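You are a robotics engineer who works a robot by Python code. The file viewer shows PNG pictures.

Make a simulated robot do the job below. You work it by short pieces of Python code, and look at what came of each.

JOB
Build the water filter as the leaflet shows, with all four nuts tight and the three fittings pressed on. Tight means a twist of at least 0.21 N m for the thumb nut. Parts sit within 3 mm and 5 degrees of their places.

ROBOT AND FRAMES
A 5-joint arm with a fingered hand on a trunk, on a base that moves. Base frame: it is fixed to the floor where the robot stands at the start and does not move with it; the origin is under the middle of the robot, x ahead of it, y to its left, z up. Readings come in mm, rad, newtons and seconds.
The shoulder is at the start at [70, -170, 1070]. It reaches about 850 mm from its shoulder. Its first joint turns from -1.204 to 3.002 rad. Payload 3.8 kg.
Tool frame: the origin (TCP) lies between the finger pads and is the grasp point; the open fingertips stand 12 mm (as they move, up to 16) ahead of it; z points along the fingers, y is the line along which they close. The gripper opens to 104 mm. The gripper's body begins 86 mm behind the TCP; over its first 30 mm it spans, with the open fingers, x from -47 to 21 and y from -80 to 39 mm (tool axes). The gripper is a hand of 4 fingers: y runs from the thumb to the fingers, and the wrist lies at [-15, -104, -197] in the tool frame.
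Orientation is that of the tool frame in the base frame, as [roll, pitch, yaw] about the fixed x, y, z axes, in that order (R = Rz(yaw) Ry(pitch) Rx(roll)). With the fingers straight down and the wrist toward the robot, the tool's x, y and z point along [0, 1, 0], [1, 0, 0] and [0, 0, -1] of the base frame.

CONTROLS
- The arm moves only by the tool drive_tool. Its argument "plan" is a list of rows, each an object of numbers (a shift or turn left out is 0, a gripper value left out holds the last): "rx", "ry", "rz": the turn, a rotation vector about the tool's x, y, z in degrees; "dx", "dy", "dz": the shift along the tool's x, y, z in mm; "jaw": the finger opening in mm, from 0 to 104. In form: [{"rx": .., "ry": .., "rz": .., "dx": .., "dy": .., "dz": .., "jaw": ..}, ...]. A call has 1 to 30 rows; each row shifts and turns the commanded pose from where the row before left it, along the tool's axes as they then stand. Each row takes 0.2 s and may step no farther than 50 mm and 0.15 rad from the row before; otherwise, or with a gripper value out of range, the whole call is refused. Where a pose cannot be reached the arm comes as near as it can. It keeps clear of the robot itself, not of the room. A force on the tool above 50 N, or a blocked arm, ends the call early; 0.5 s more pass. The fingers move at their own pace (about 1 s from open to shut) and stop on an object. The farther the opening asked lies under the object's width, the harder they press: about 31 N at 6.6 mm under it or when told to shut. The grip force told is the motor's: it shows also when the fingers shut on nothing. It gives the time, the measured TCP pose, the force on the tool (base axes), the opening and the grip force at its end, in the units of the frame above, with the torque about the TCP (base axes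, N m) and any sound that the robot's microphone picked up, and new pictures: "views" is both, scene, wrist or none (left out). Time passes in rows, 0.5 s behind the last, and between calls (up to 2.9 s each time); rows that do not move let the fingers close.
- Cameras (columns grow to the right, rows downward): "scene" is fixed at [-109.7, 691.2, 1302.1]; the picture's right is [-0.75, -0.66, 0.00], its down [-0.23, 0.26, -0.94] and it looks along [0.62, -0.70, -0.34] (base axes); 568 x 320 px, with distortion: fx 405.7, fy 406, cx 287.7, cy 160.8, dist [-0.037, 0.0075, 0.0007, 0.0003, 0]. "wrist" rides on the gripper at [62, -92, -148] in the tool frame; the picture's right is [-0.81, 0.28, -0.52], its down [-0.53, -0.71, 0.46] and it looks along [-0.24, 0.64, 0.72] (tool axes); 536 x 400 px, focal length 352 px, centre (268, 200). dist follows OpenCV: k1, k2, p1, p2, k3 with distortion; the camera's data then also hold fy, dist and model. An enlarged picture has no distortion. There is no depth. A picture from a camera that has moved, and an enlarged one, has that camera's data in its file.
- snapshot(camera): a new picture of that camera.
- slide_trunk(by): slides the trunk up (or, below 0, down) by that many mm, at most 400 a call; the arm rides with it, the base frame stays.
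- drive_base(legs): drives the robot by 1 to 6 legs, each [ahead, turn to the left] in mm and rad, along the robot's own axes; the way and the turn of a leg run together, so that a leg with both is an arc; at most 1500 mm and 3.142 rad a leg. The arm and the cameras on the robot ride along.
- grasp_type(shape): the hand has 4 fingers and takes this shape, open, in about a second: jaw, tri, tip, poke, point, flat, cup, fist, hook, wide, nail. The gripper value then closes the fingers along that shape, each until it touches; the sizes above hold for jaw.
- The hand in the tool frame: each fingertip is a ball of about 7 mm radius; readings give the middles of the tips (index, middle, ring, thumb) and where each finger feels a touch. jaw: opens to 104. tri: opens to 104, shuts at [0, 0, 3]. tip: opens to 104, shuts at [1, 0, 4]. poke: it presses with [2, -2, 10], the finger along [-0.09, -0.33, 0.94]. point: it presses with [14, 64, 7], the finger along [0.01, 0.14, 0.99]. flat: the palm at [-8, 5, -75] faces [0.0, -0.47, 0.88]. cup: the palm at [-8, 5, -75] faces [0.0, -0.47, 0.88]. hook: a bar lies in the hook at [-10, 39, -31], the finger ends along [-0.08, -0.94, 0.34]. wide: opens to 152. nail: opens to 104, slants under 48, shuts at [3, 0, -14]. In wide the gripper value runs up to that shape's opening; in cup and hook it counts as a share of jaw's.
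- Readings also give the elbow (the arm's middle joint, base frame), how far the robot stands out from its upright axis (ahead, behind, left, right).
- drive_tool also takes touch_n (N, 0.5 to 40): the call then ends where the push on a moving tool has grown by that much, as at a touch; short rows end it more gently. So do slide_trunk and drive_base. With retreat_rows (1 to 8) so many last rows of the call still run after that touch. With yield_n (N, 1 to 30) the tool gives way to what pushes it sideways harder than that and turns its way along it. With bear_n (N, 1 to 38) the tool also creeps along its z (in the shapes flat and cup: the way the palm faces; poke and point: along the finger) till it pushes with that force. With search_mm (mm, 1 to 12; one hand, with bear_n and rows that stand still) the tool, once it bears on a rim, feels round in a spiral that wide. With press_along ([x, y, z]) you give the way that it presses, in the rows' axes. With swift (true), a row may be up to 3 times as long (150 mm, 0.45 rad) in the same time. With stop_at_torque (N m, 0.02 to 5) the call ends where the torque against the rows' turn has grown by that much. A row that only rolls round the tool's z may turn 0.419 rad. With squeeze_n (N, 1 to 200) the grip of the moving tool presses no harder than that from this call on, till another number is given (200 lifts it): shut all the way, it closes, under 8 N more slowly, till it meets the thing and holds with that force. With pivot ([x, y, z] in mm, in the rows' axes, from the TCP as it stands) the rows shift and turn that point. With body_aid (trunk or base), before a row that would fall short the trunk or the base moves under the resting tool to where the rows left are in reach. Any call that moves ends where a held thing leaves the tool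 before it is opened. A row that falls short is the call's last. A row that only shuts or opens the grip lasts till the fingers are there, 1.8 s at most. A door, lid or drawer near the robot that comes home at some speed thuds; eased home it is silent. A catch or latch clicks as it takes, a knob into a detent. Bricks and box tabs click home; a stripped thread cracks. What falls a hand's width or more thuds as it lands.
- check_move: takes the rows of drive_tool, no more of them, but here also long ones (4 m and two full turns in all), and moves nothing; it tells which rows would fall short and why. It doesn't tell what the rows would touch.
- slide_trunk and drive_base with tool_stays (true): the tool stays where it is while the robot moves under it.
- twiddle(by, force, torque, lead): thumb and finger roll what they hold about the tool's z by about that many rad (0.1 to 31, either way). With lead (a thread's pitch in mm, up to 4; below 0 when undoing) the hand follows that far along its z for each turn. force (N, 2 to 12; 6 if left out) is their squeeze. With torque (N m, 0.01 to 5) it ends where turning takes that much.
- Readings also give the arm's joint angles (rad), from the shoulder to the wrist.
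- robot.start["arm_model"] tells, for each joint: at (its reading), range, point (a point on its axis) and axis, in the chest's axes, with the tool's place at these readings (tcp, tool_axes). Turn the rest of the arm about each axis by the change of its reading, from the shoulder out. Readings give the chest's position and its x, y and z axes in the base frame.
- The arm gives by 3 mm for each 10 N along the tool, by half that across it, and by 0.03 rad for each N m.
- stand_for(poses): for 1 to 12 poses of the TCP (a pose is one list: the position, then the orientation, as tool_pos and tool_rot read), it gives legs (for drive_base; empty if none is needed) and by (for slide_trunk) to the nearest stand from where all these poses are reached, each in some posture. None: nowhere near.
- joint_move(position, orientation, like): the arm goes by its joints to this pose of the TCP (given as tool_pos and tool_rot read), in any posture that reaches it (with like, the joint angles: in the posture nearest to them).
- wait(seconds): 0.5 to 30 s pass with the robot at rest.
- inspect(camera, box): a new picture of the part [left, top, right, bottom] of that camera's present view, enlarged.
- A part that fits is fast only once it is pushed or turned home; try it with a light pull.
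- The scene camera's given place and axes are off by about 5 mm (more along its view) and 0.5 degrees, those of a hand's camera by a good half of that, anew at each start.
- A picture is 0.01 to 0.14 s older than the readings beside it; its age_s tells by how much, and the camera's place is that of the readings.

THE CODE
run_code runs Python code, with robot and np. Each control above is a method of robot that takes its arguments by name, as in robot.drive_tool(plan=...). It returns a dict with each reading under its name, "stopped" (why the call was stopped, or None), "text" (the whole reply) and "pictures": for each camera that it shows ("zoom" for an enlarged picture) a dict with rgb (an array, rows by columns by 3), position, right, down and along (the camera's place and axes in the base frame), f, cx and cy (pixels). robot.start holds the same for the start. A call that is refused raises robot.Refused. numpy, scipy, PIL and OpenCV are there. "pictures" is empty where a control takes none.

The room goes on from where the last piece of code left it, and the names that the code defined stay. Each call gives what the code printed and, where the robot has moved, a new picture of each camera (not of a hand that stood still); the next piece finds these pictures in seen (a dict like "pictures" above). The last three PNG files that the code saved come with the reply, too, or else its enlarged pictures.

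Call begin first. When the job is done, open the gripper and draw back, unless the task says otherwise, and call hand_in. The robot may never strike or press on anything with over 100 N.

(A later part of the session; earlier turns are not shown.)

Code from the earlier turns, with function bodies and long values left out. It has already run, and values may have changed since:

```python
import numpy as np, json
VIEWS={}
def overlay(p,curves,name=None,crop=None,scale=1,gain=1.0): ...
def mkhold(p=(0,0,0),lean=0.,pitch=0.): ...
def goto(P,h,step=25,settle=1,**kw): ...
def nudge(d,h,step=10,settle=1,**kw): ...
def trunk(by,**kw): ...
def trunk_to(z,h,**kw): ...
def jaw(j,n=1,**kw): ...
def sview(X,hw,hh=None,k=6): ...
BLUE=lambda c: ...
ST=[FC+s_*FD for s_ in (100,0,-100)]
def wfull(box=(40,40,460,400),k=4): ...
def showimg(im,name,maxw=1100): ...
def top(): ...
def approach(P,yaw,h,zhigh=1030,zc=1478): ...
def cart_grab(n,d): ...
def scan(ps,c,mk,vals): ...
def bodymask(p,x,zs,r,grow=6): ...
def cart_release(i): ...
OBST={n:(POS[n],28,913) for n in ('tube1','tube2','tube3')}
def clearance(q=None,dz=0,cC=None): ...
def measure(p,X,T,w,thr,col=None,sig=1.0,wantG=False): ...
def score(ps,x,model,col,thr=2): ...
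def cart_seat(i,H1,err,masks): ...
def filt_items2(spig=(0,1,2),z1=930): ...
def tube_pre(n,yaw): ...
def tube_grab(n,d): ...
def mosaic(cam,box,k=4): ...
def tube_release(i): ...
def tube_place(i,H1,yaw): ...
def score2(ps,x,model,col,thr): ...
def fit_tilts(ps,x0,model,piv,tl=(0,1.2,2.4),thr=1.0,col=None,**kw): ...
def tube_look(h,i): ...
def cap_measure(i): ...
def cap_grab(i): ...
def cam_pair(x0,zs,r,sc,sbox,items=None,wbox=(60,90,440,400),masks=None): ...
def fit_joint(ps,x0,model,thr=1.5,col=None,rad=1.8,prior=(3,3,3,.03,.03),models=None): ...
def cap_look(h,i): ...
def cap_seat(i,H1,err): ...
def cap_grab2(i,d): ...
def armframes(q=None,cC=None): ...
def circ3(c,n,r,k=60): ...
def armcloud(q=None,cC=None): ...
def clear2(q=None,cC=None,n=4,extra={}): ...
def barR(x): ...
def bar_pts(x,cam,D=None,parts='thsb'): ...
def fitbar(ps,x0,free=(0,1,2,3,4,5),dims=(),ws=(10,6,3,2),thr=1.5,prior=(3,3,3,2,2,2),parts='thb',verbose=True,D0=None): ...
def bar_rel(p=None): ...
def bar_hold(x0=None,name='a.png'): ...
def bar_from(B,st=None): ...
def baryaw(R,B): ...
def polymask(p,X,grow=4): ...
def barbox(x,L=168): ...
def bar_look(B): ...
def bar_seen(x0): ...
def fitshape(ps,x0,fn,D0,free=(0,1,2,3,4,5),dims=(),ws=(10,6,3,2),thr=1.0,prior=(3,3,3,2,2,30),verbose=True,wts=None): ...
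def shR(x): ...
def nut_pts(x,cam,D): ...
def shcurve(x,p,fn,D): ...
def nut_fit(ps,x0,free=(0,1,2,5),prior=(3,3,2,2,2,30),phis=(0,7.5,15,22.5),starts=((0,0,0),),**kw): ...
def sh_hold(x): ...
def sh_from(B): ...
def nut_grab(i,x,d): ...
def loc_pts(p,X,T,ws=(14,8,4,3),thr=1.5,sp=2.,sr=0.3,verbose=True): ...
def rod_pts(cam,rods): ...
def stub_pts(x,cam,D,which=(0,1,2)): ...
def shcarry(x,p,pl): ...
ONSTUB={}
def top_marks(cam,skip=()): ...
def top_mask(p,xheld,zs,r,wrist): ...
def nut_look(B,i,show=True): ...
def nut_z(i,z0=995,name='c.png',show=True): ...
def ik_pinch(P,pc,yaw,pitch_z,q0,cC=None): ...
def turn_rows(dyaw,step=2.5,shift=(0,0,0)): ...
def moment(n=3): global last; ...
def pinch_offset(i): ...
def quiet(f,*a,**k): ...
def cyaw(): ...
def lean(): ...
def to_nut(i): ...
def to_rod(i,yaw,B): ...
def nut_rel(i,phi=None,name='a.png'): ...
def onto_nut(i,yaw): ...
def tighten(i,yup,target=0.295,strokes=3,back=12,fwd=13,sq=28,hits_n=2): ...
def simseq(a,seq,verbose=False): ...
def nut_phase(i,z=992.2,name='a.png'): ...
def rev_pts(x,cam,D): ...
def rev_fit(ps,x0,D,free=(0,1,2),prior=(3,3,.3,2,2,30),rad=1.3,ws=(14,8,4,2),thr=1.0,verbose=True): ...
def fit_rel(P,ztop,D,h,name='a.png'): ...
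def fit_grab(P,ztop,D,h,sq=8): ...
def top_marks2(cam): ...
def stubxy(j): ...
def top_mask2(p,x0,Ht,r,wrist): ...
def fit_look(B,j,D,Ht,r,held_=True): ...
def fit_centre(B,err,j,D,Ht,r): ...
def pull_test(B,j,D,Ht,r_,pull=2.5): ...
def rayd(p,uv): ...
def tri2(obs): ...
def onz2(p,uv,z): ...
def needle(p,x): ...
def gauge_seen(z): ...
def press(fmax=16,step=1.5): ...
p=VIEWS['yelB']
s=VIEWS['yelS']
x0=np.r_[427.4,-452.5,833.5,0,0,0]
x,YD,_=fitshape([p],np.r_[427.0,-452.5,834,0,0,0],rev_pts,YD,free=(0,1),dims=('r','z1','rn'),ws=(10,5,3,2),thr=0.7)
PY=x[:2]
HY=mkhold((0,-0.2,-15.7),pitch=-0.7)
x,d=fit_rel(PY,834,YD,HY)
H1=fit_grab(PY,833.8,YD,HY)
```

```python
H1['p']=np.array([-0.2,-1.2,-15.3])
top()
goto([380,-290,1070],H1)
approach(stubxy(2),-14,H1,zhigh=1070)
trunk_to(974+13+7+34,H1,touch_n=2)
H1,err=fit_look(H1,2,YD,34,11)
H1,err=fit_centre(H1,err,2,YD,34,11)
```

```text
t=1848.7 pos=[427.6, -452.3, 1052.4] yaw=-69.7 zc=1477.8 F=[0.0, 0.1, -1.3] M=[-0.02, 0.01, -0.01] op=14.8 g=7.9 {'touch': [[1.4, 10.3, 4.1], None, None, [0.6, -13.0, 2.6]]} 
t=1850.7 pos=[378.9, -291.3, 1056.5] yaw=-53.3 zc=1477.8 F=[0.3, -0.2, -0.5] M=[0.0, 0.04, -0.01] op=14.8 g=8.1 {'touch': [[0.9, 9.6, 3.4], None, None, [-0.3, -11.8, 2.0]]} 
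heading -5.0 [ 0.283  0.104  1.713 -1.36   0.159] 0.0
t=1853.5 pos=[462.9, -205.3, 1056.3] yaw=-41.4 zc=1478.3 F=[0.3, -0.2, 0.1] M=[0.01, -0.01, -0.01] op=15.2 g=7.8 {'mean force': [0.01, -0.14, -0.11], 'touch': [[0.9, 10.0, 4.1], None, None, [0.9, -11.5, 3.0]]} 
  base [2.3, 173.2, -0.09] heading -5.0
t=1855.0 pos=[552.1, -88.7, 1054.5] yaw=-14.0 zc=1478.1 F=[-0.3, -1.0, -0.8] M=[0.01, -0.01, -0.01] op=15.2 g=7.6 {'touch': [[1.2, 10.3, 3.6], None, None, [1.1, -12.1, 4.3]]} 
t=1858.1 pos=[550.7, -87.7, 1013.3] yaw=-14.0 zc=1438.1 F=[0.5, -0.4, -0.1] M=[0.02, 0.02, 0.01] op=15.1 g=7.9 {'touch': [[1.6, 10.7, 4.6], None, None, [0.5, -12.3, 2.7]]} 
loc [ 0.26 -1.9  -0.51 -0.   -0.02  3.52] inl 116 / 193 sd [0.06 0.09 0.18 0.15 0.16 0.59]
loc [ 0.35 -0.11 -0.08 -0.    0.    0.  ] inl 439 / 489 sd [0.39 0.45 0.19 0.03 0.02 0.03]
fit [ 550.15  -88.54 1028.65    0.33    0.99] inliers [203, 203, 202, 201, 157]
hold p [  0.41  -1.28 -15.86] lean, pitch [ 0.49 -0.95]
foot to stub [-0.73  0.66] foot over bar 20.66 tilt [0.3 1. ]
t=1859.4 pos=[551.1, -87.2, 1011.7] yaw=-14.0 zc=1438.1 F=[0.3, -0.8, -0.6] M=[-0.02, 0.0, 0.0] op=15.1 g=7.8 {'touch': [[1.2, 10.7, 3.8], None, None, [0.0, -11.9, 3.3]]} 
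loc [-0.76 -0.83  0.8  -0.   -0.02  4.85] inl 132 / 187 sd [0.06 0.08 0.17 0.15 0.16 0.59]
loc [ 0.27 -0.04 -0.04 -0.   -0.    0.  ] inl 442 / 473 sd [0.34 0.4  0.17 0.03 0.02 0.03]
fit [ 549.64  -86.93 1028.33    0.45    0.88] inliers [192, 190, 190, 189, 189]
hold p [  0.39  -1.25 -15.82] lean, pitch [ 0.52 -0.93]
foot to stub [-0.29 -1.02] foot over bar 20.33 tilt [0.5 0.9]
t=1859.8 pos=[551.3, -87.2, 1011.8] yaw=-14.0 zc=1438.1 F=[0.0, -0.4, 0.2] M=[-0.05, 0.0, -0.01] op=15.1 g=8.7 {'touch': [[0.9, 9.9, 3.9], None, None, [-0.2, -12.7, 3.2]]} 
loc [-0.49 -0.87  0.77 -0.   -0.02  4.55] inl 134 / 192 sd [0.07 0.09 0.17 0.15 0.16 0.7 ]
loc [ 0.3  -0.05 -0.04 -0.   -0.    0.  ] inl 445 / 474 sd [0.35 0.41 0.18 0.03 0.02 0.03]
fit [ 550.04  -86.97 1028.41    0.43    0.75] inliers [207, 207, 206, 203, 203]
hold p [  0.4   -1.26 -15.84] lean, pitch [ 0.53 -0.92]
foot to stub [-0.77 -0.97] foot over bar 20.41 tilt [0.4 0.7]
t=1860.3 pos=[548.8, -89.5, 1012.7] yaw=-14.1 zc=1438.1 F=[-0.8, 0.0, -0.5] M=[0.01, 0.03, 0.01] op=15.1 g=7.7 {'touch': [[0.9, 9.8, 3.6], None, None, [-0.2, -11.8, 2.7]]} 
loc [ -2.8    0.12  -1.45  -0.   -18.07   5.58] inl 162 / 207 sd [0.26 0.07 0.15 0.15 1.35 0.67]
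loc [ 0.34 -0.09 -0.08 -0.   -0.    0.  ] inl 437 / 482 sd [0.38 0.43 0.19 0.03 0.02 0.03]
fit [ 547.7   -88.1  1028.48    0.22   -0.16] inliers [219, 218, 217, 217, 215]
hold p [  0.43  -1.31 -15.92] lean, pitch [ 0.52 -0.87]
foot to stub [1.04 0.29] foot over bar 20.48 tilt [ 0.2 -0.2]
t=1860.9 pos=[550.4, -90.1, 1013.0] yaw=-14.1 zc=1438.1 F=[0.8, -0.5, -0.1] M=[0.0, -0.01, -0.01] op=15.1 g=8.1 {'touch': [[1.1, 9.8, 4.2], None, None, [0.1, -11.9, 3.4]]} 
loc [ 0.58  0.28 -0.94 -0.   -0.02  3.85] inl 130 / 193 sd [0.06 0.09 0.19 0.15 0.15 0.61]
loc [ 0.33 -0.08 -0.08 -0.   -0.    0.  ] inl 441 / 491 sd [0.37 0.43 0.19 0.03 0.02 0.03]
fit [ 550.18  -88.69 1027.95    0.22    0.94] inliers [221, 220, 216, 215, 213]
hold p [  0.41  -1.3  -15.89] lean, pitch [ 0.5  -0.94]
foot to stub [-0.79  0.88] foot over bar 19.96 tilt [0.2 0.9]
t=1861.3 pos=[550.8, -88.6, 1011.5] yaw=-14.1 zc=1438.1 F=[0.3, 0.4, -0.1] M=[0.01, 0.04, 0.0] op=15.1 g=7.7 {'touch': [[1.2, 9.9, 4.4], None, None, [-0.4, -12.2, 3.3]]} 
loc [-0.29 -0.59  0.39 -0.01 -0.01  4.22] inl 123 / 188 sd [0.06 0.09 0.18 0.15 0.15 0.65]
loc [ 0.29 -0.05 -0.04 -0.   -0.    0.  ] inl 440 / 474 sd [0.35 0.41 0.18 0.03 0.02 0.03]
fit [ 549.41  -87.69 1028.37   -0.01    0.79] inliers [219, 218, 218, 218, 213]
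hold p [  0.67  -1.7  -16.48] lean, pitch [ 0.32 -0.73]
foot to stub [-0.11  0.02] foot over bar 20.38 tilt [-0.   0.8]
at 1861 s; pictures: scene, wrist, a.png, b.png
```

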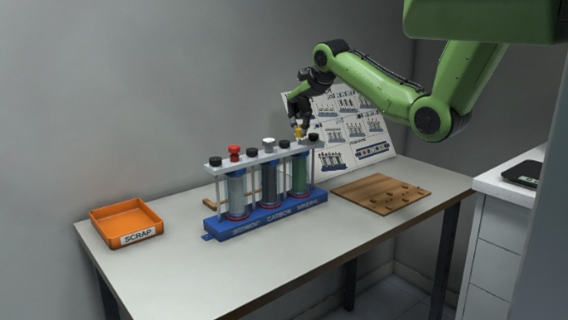

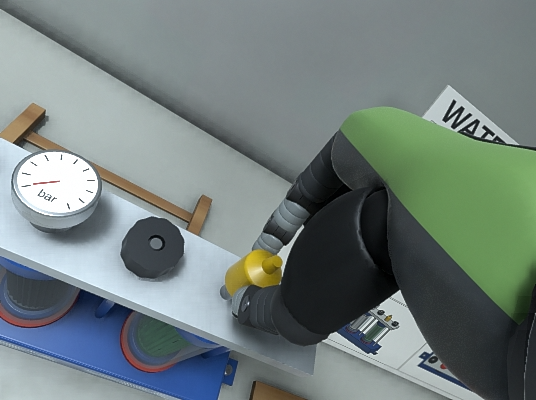

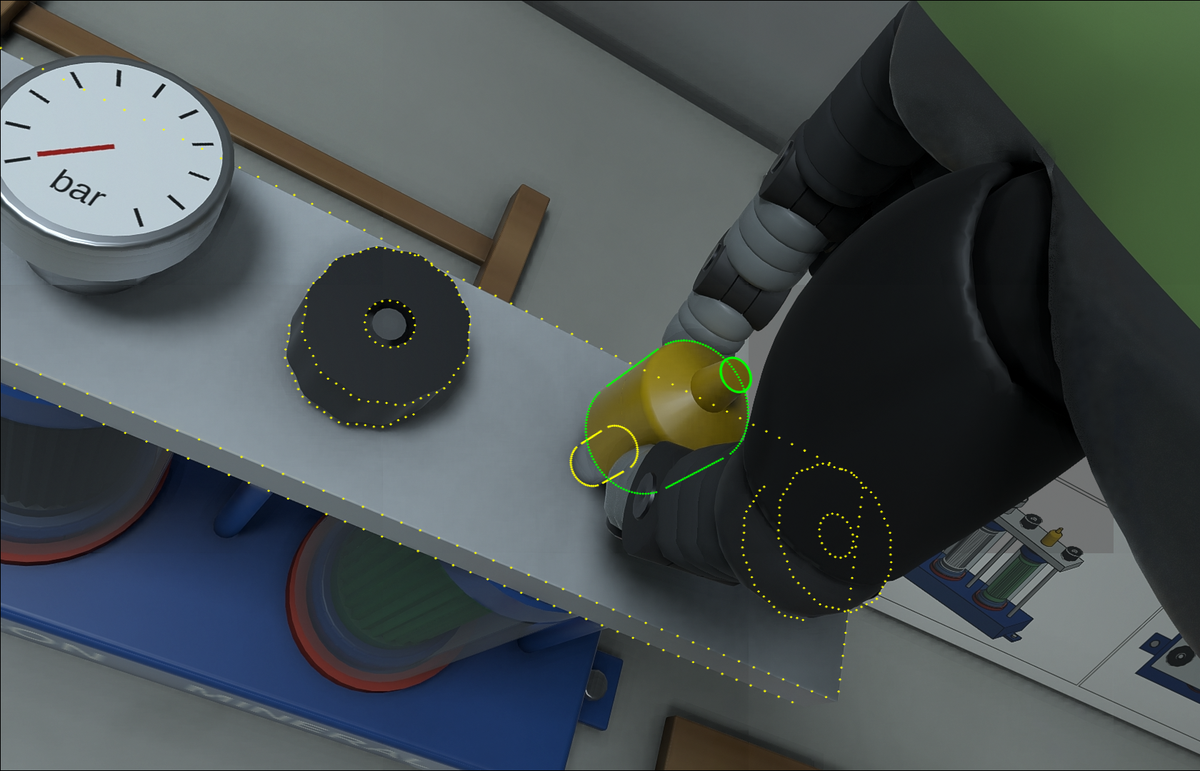

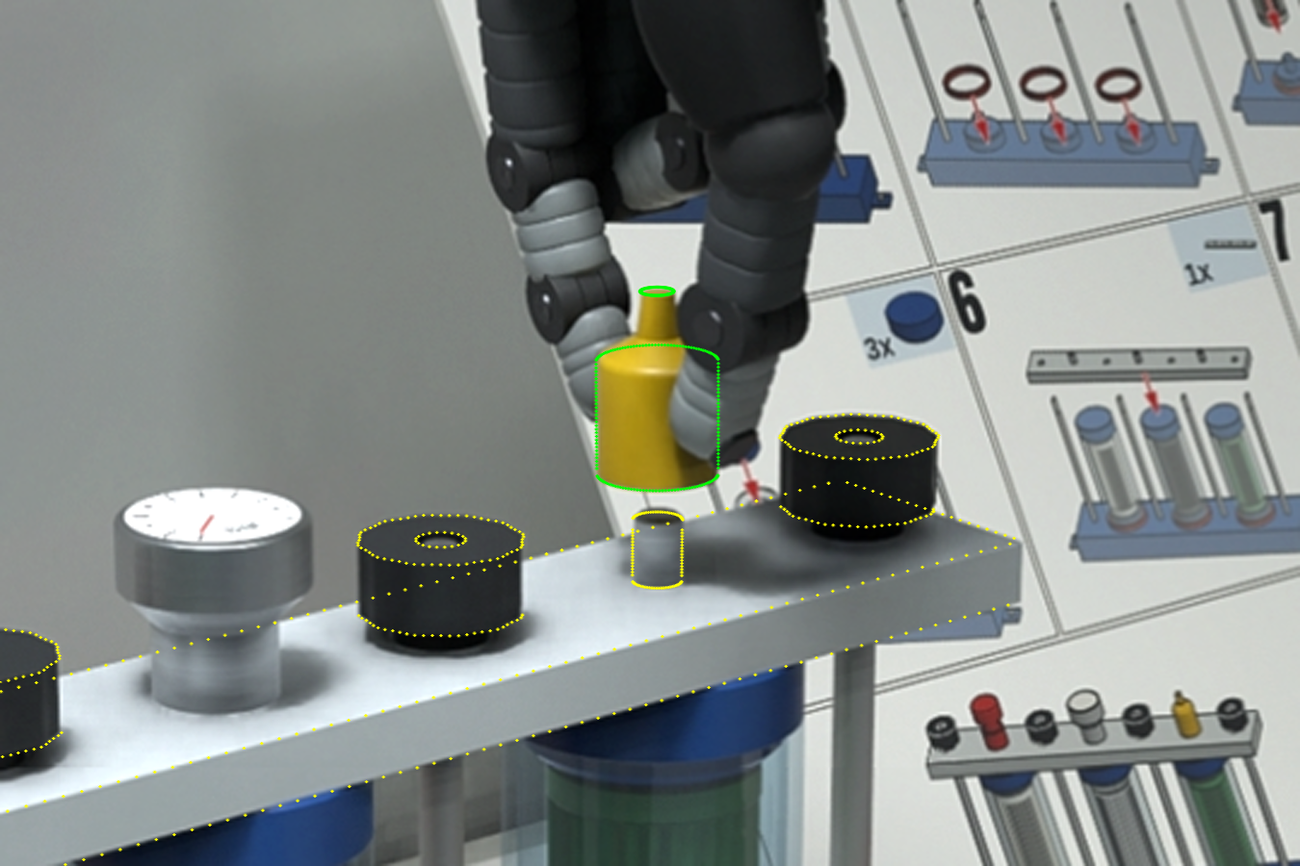

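```python
r=trunk(-err[2]+4,touch_n=2)
H1,err=fit_look(H1,2,YD,34,11)
```

```text
t=1862.9 pos=[551.7, -88.1, 996.6] yaw=-14.0 zc=1419.7 F=[-0.2, 0.3, -0.3] M=[0.01, 0.02, 0.02] op=13.8 g=7.8 {'touch': [[0.6, 9.6, 3.9], None, None, [-0.4, -13.5, 3.1]]} 
loc [-0.5  -0.6  -1.06 -0.01 -0.02  0.04] inl 86 / 160 sd [0.08 0.05 0.17 0.15 0.16 0.17]
loc [ 0.13 -0.08 -0.02 -0.    0.    0.  ] inl 358 / 386 sd [0.32 0.37 0.16 0.02 0.02 0.03]
fit [ 550.04  -87.89 1011.84    0.32    2.65] inliers [208, 207, 206, 206, 116]
hold p [  0.44  -1.33 -16.31] lean, pitch [-0.1  -2.62]
foot to stub [0.36 0.02] foot over bar 3.88 tilt [0.3 2.7]
at 1863 s; pictures: scene, wrist, a.png, b.png
```

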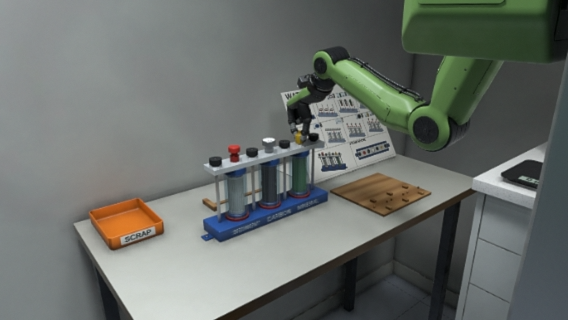

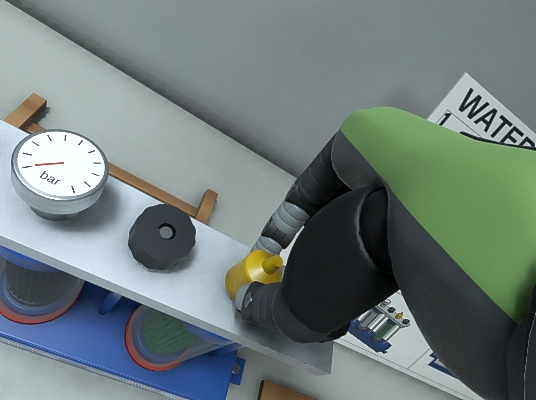

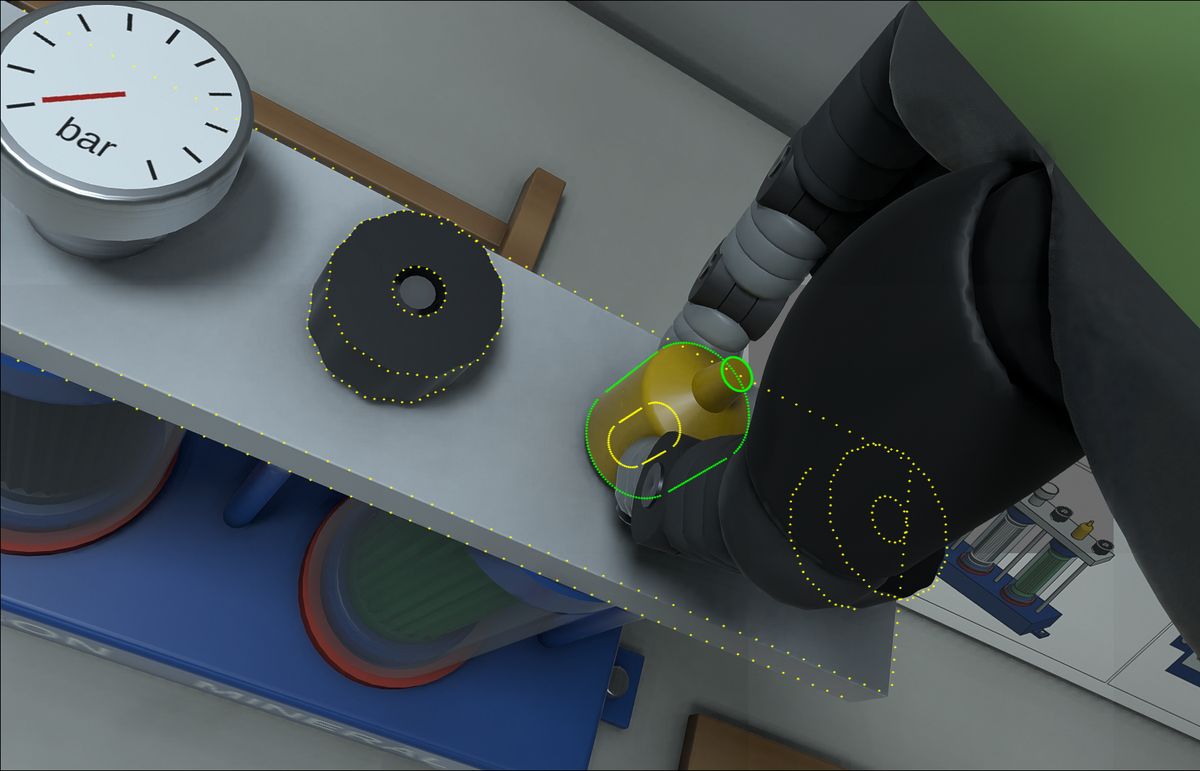

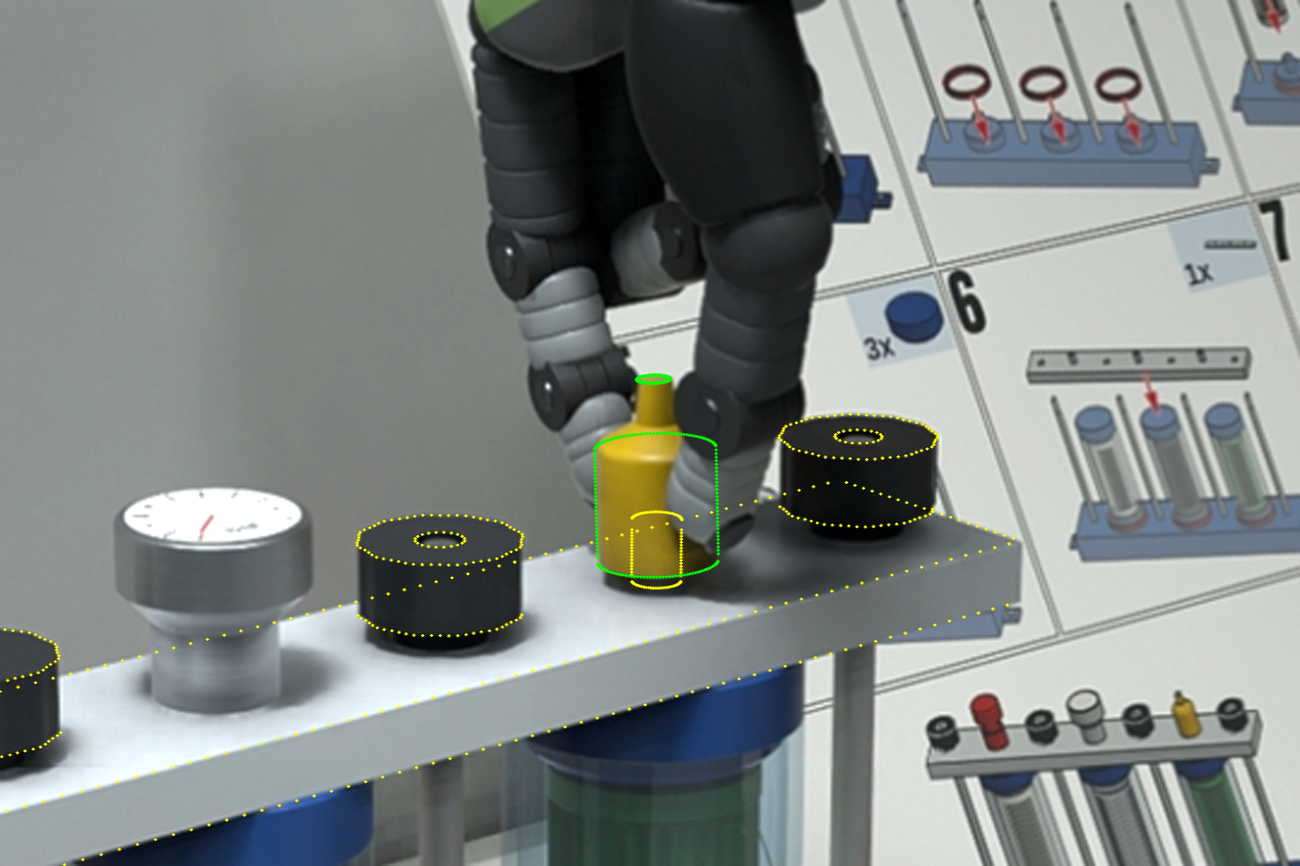

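```python
import inspect as _i
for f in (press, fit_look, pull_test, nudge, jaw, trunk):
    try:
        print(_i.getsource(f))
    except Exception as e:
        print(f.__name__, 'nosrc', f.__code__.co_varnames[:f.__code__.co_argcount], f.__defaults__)
r=robot.wait(seconds=0.5)
print(r['text'])
H1,err=fit_look(H1,2,YD,34,11)
print(err)
```

```text
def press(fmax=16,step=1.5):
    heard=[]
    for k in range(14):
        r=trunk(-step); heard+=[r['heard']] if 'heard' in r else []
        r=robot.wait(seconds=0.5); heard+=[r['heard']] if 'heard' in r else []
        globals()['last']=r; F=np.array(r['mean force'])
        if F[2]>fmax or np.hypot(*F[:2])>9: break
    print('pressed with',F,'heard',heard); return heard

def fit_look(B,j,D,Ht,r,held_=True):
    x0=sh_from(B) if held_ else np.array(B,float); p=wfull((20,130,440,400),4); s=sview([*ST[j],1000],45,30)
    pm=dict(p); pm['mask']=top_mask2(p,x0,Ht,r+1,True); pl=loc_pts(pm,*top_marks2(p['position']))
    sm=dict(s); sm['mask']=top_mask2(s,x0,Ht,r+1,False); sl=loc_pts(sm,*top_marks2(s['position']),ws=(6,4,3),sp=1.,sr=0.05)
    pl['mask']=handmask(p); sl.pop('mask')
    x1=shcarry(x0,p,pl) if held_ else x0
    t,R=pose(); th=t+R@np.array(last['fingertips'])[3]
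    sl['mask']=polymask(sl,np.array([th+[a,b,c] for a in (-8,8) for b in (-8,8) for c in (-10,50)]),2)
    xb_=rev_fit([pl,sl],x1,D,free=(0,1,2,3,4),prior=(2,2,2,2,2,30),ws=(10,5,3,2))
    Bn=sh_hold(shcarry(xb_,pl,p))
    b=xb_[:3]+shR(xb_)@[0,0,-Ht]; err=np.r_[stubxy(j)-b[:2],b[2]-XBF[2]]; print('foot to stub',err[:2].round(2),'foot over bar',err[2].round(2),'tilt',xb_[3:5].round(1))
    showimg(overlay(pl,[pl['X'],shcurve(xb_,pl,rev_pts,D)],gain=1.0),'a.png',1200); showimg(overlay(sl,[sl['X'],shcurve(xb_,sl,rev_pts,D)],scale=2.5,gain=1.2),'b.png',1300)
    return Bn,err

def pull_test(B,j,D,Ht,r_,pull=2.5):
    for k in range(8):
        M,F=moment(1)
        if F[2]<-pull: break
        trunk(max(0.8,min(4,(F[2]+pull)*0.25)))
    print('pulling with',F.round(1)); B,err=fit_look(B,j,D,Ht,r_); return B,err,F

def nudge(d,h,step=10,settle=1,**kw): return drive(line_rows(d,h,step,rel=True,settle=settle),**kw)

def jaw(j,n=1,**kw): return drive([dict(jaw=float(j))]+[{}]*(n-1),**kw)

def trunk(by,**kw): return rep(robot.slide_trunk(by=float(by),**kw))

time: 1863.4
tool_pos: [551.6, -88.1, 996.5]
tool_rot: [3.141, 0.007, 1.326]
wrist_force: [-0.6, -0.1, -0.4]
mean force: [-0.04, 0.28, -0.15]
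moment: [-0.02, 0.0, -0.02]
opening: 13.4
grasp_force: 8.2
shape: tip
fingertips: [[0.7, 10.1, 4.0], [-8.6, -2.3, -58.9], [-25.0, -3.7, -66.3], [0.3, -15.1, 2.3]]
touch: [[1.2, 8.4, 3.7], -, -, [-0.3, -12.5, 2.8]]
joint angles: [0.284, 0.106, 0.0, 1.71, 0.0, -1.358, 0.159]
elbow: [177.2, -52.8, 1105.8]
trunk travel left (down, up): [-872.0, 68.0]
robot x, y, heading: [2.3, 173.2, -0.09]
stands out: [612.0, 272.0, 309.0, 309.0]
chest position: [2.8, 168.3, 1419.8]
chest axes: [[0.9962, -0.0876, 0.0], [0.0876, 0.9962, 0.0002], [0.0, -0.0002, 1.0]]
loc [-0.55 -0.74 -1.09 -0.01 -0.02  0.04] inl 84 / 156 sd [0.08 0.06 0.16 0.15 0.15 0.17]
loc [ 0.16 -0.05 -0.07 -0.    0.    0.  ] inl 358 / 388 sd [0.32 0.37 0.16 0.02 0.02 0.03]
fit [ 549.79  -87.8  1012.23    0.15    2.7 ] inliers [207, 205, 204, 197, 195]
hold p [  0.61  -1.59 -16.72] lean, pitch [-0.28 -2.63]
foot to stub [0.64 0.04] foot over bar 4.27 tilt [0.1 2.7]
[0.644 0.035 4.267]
at 1863 s; pictures: scene, wrist, a.png, b.png
```

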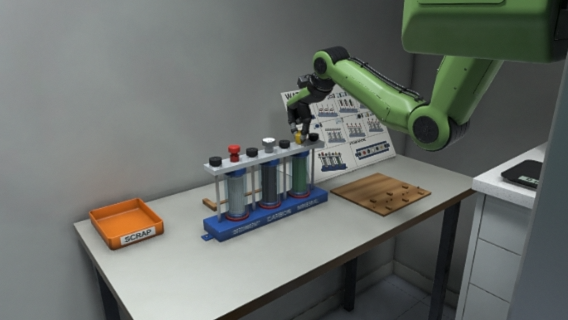

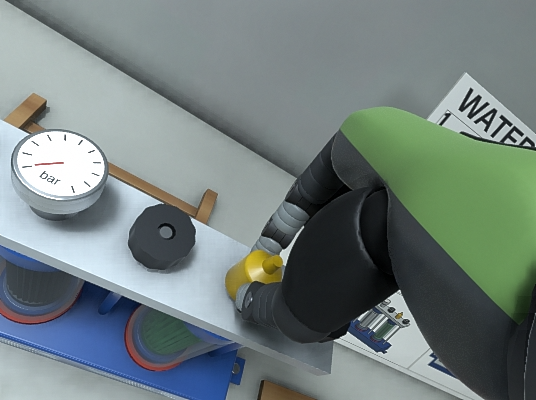

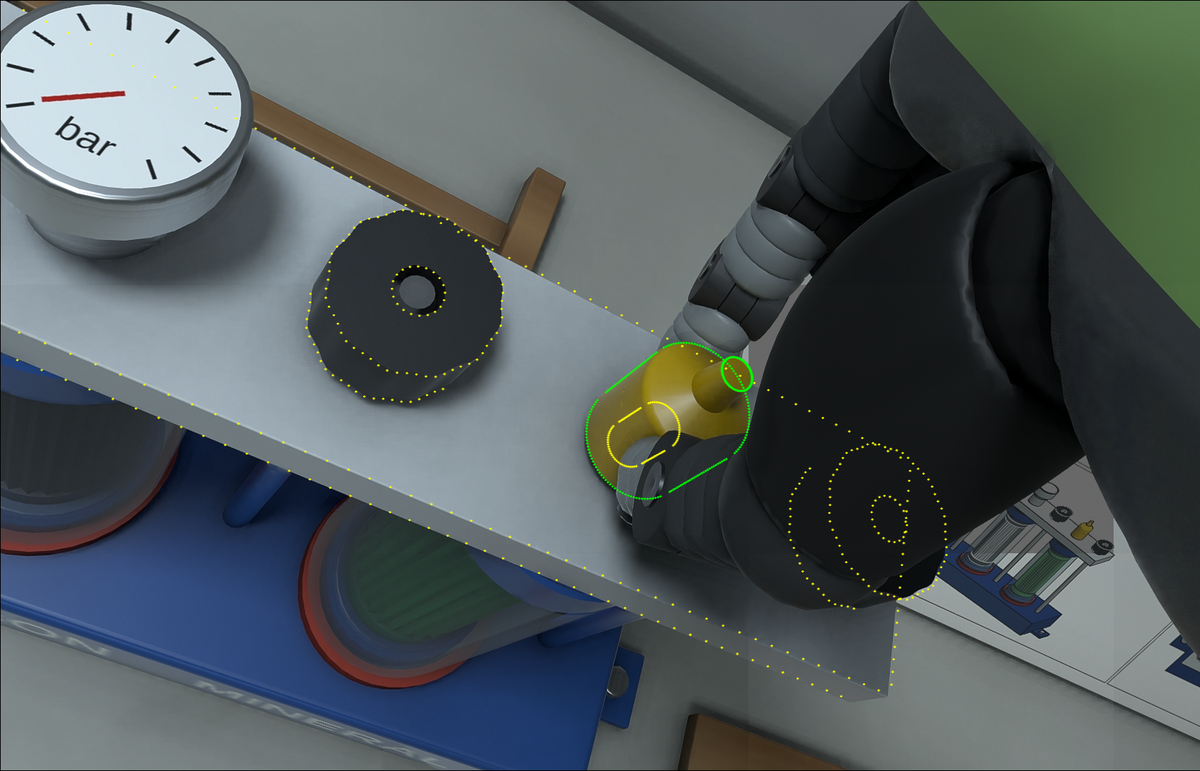

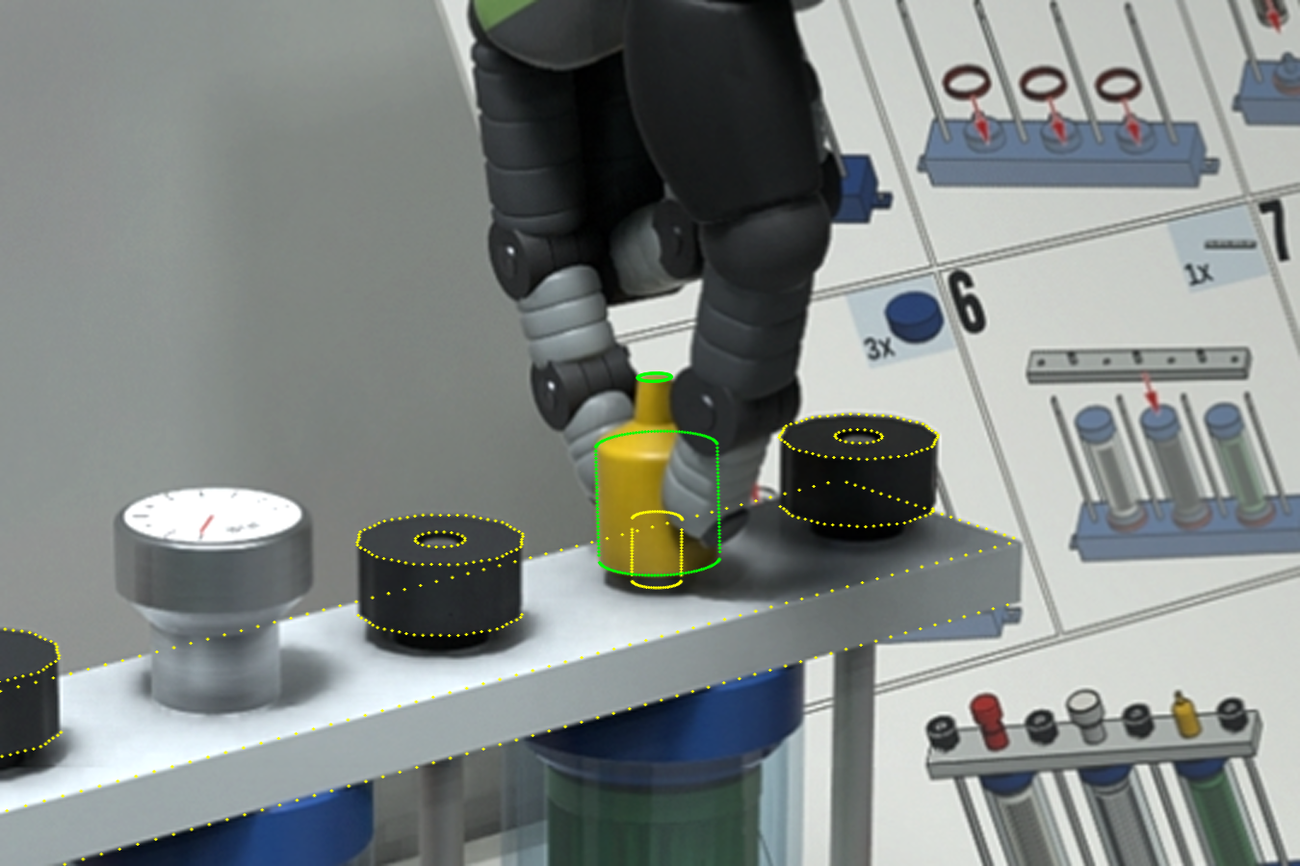

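```python
nudge([-0.6,0,0],H1)
jaw(5,n=2,squeeze_n=20)
press()
H1,err=fit_look(H1,2,YD,34,11)
```

```text
t=1864.0 pos=[551.2, -87.7, 996.4] yaw=-13.9 zc=1419.8 F=[0.8, -0.2, 0.4] M=[0.0, 0.0, -0.02] op=14.5 g=8.3 {'touch': [[1.3, 8.8, 3.2], None, None, [-0.1, -13.1, 2.3]]} 
t=1864.9 pos=[550.1, -86.9, 995.5] yaw=-13.9 zc=1419.8 F=[0.4, 0.7, 0.3] M=[0.04, -0.04, 0.01] op=12.2 g=19.8 {'mean force': [0.3, -0.17, -0.07], 'touch': [[0.7, 9.1, 3.5], None, None, [-1.3, -12.3, 1.5]]} 
t=1865.5 pos=[549.6, -88.0, 994.9] yaw=-13.9 zc=1419.8 F=[1.4, 0.9, 0.1] M=[-0.01, -0.03, -0.03] op=12.2 g=20.1 {'touch': [[0.4, 9.1, 2.5], None, None, [-1.0, -12.3, 2.3]]} 
t=1866.6 pos=[548.4, -87.3, 992.6] yaw=-14.0 zc=1417.6 F=[0.0, 1.5, -0.8] M=[0.01, 0.01, 0.03] op=12.2 g=20.1 {'touch': [[0.6, 8.8, 3.1], None, None, [-0.5, -11.7, 2.7]]} 
t=1867.6 pos=[549.6, -87.8, 991.8] yaw=-14.0 zc=1417.9 F=[0.1, -0.2, 1.1] M=[0.0, 0.0, -0.01] op=12.2 g=19.6 {'touch': [[0.7, 9.0, 2.7], None, None, [-1.1, -12.7, 2.3]]} 
t=1868.7 pos=[549.4, -87.7, 991.5] yaw=-14.0 zc=1413.8 F=[1.1, -0.4, 1.7] M=[0.0, -0.03, 0.01] op=12.2 g=20.3 {'touch': [[0.9, 8.9, 3.1], None, None, [-1.9, -12.1, 2.4]]} 
t=1869.6 pos=[549.6, -87.7, 991.4] yaw=-14.0 zc=1414.1 F=[-0.1, -0.1, 5.1] M=[0.01, -0.01, 0.02] op=11.7 g=19.6 {'touch': [[1.4, 9.0, 2.8], None, None, [-0.7, -13.6, 2.2]]} 
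t=1870.8 pos=[550.3, -87.5, 991.6] yaw=-14.0 zc=1410.0 F=[-0.3, 0.0, 6.2] M=[0.01, -0.02, 0.03] op=11.6 g=19.6 {'touch': [[0.5, 8.8, 2.9], None, None, [-1.5, -12.5, 2.2]]} 
t=1871.8 pos=[550.5, -87.5, 991.2] yaw=-14.0 zc=1410.4 F=[-1.8, -0.6, 10.8] M=[-0.02, 0.01, 0.01] op=11.6 g=20.2 {'touch': [[1.0, 8.9, 2.7], None, None, [-0.6, -12.9, 1.6]], 'heard': 'snap'} 
t=1872.8 pos=[550.4, -89.0, 985.5] yaw=-14.0 zc=1411.1 F=[-0.9, -5.1, 4.3] M=[-0.01, -0.06, -0.03] op=9.0 g=19.7  
t=1874.1 pos=[550.1, -88.8, 985.4] yaw=-14.1 zc=1407.8 F=[0.0, -5.0, 6.6] M=[0.01, -0.03, -0.07] op=7.3 g=10.3 {'touch': [[2.0, 8.9, 4.1], None, None, [-1.2, -10.9, 2.4]]} 
t=1875.4 pos=[549.9, -88.8, 987.0] yaw=-14.1 zc=1407.9 F=[-1.8, -5.4, 10.4] M=[0.03, -0.06, -0.09] op=7.1 g=12.3 {'touch': [[1.0, 8.8, 4.3], None, None, [-1.7, -10.5, 2.4]]} 
t=1876.8 pos=[548.8, -89.7, 986.8] yaw=-14.2 zc=1404.0 F=[-0.7, -7.2, 11.4] M=[0.02, -0.06, -0.09] op=7.3 g=10.3 {'touch': [[0.3, 8.8, 3.3], None, None, [-1.1, -11.0, 2.8]]} 
t=1878.1 pos=[550.4, -73.1, 985.4] yaw=-13.8 zc=1404.0 F=[3.4, 2.7, 11.4] M=[0.05, -0.07, 0.02] op=6.4 g=0.0 {'touch': [[3.8, 8.4, 9.6], None, None, [2.7, -12.3, 11.0]], 'stops so far': '1, the hardest at 63 N', 'the hand was carried 16.0 mm aside': ''} STOP: the force on the tool passed its limit at 63 N (the readings are from after the stop); the commanded pose is now the measured one
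t=1879.8 pos=[550.3, -76.6, 986.4] yaw=-13.7 zc=1403.5 F=[-0.7, -1.8, 14.6] M=[0.04, 0.03, -0.02] op=6.6 g=0.0 {'touch': [[4.5, 11.1, 10.0], None, None, [2.5, -13.5, 10.6]], 'stops so far': '1, the hardest at 63 N'} 
t=1881.1 pos=[549.9, -75.8, 985.8] yaw=-13.8 zc=1400.2 F=[-0.7, -2.6, 18.1] M=[0.06, -0.03, -0.02] op=7.2 g=0.1 {'stops so far': '1, the hardest at 63 N'} 
pressed with [-0.08 -2.96 18.12] heard ['snap']
loc [-0.7  -1.74  0.59  7.36  0.01  1.59] inl 178 / 184 sd [0.07 0.19 0.15 1.14 0.15 0.59]
loc [ 0.03  0.02  0.01  0.   -0.    0.  ] inl 354 / 378 sd [0.3  0.34 0.15 0.02 0.02 0.02]
fit [ 548.65  -76.81 1000.86    2.07    1.18] inliers [139, 120, 116, 116, 103]
hold p [ -0.35  -0.71 -15.06] lean, pitch [ 0.52 -1.74]
foot to stub [  0.88 -12.1 ] foot over bar -7.11 tilt [2.1 1.2]
at 1882 s; hardest force stop 63 N; pictures: scene, wrist, a.png, b.png
```

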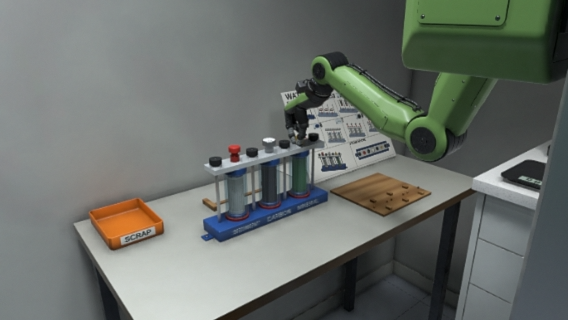

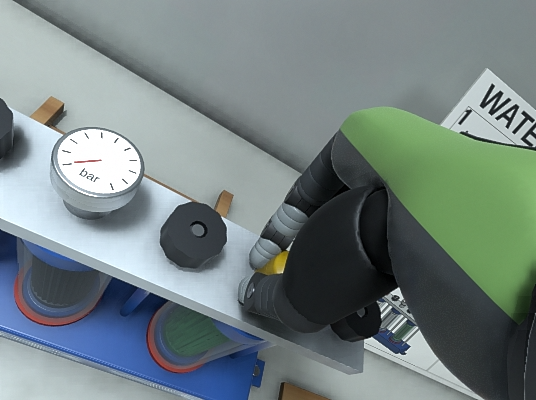

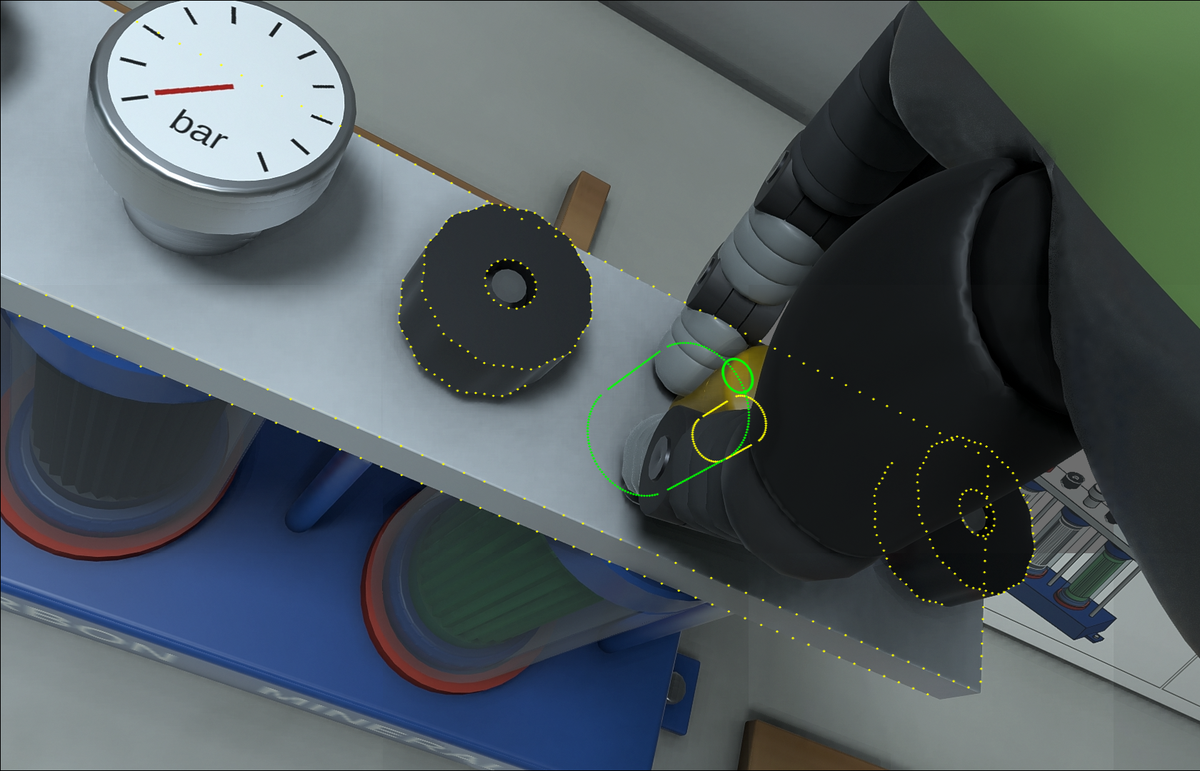

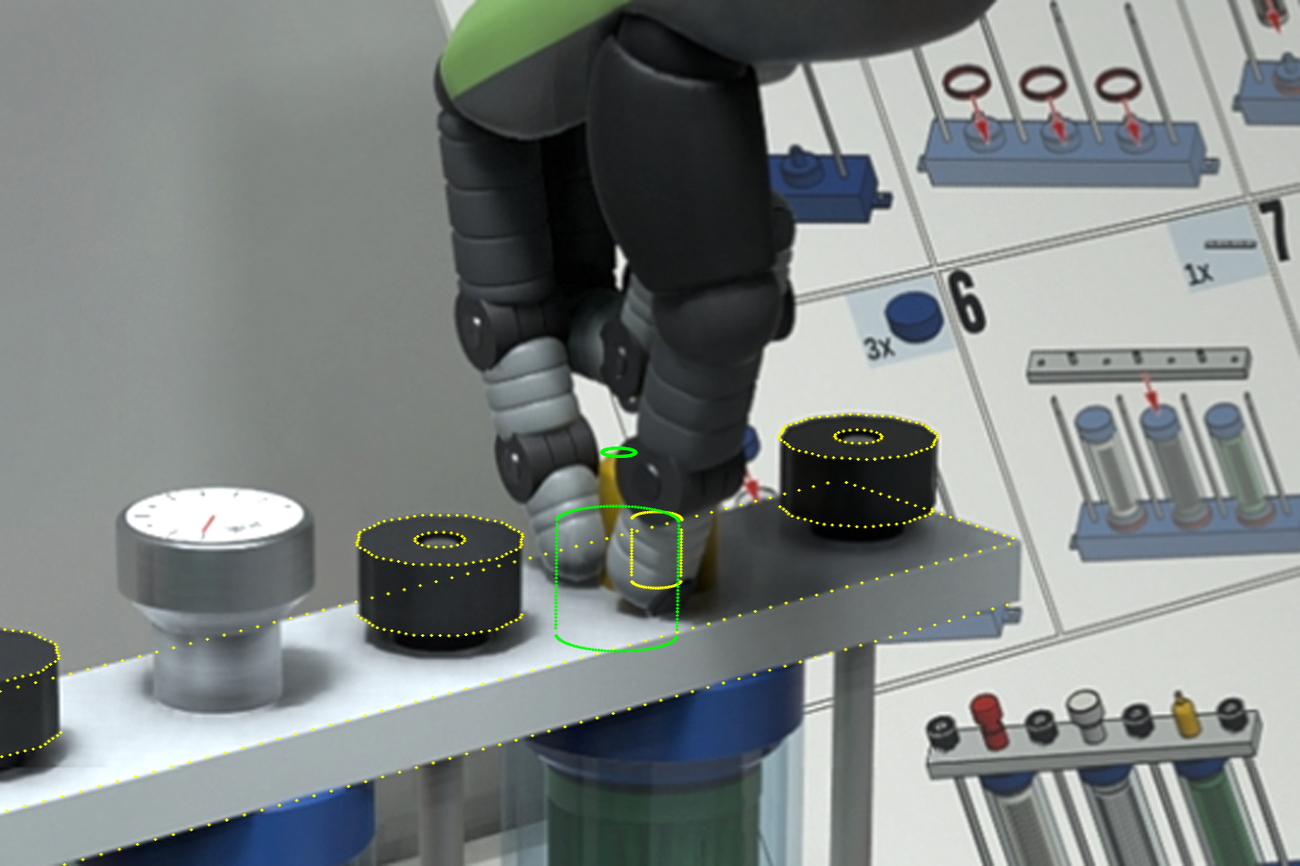

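```python
trunk(9)
print(moment(1))
jaw(40,n=2)
trunk(25,touch_n=4)
print(moment(1))
trunk(30,touch_n=4)
s=sview([*ST[2],1000],45,30); showimg(overlay(s,[],scale=2.5,gain=1.2),'b.png',1300)
p=wfull((20,130,440,400),4); showimg(overlay(p,[],gain=1.0),'a.png',1200)
```

```text
t=1882.5 pos=[549.2, -75.1, 987.0] yaw=-13.7 zc=1408.8 F=[1.4, 1.4, 3.9] M=[-0.06, -0.04, -0.02] op=6.6 g=0.1 {'stops so far': '1, the hardest at 63 N'} 
(array([ 0.  , -0.02,  0.03]), array([1.45, 0.  , 4.13]))
t=1885.2 pos=[548.9, -75.8, 986.6] yaw=-13.7 zc=1409.5 F=[-0.5, 0.5, 0.0] M=[-0.02, 0.0, 0.01] op=39.1 g=0.1 {'mean force': [0.43, -0.17, 1.41], 'stops so far': '1, the hardest at 63 N'} 
t=1887.2 pos=[549.4, -75.9, 1010.5] yaw=-13.7 zc=1432.5 F=[-0.3, 0.3, -0.3] M=[0.0, 0.0, -0.02] op=39.1 g=0.1 {'stops so far': '1, the hardest at 63 N'} 
(array([ 0.  , -0.01,  0.04]), array([ 0.  , -0.09, -0.01]))
t=1890.3 pos=[549.6, -76.4, 1042.1] yaw=-13.7 zc=1462.6 F=[0.9, -0.2, -0.3] M=[-0.01, 0.01, -0.02] op=39.1 g=0.1 {'stops so far': '1, the hardest at 63 N'}
at 1890 s; pictures: scene, wrist, b.png, a.png
```

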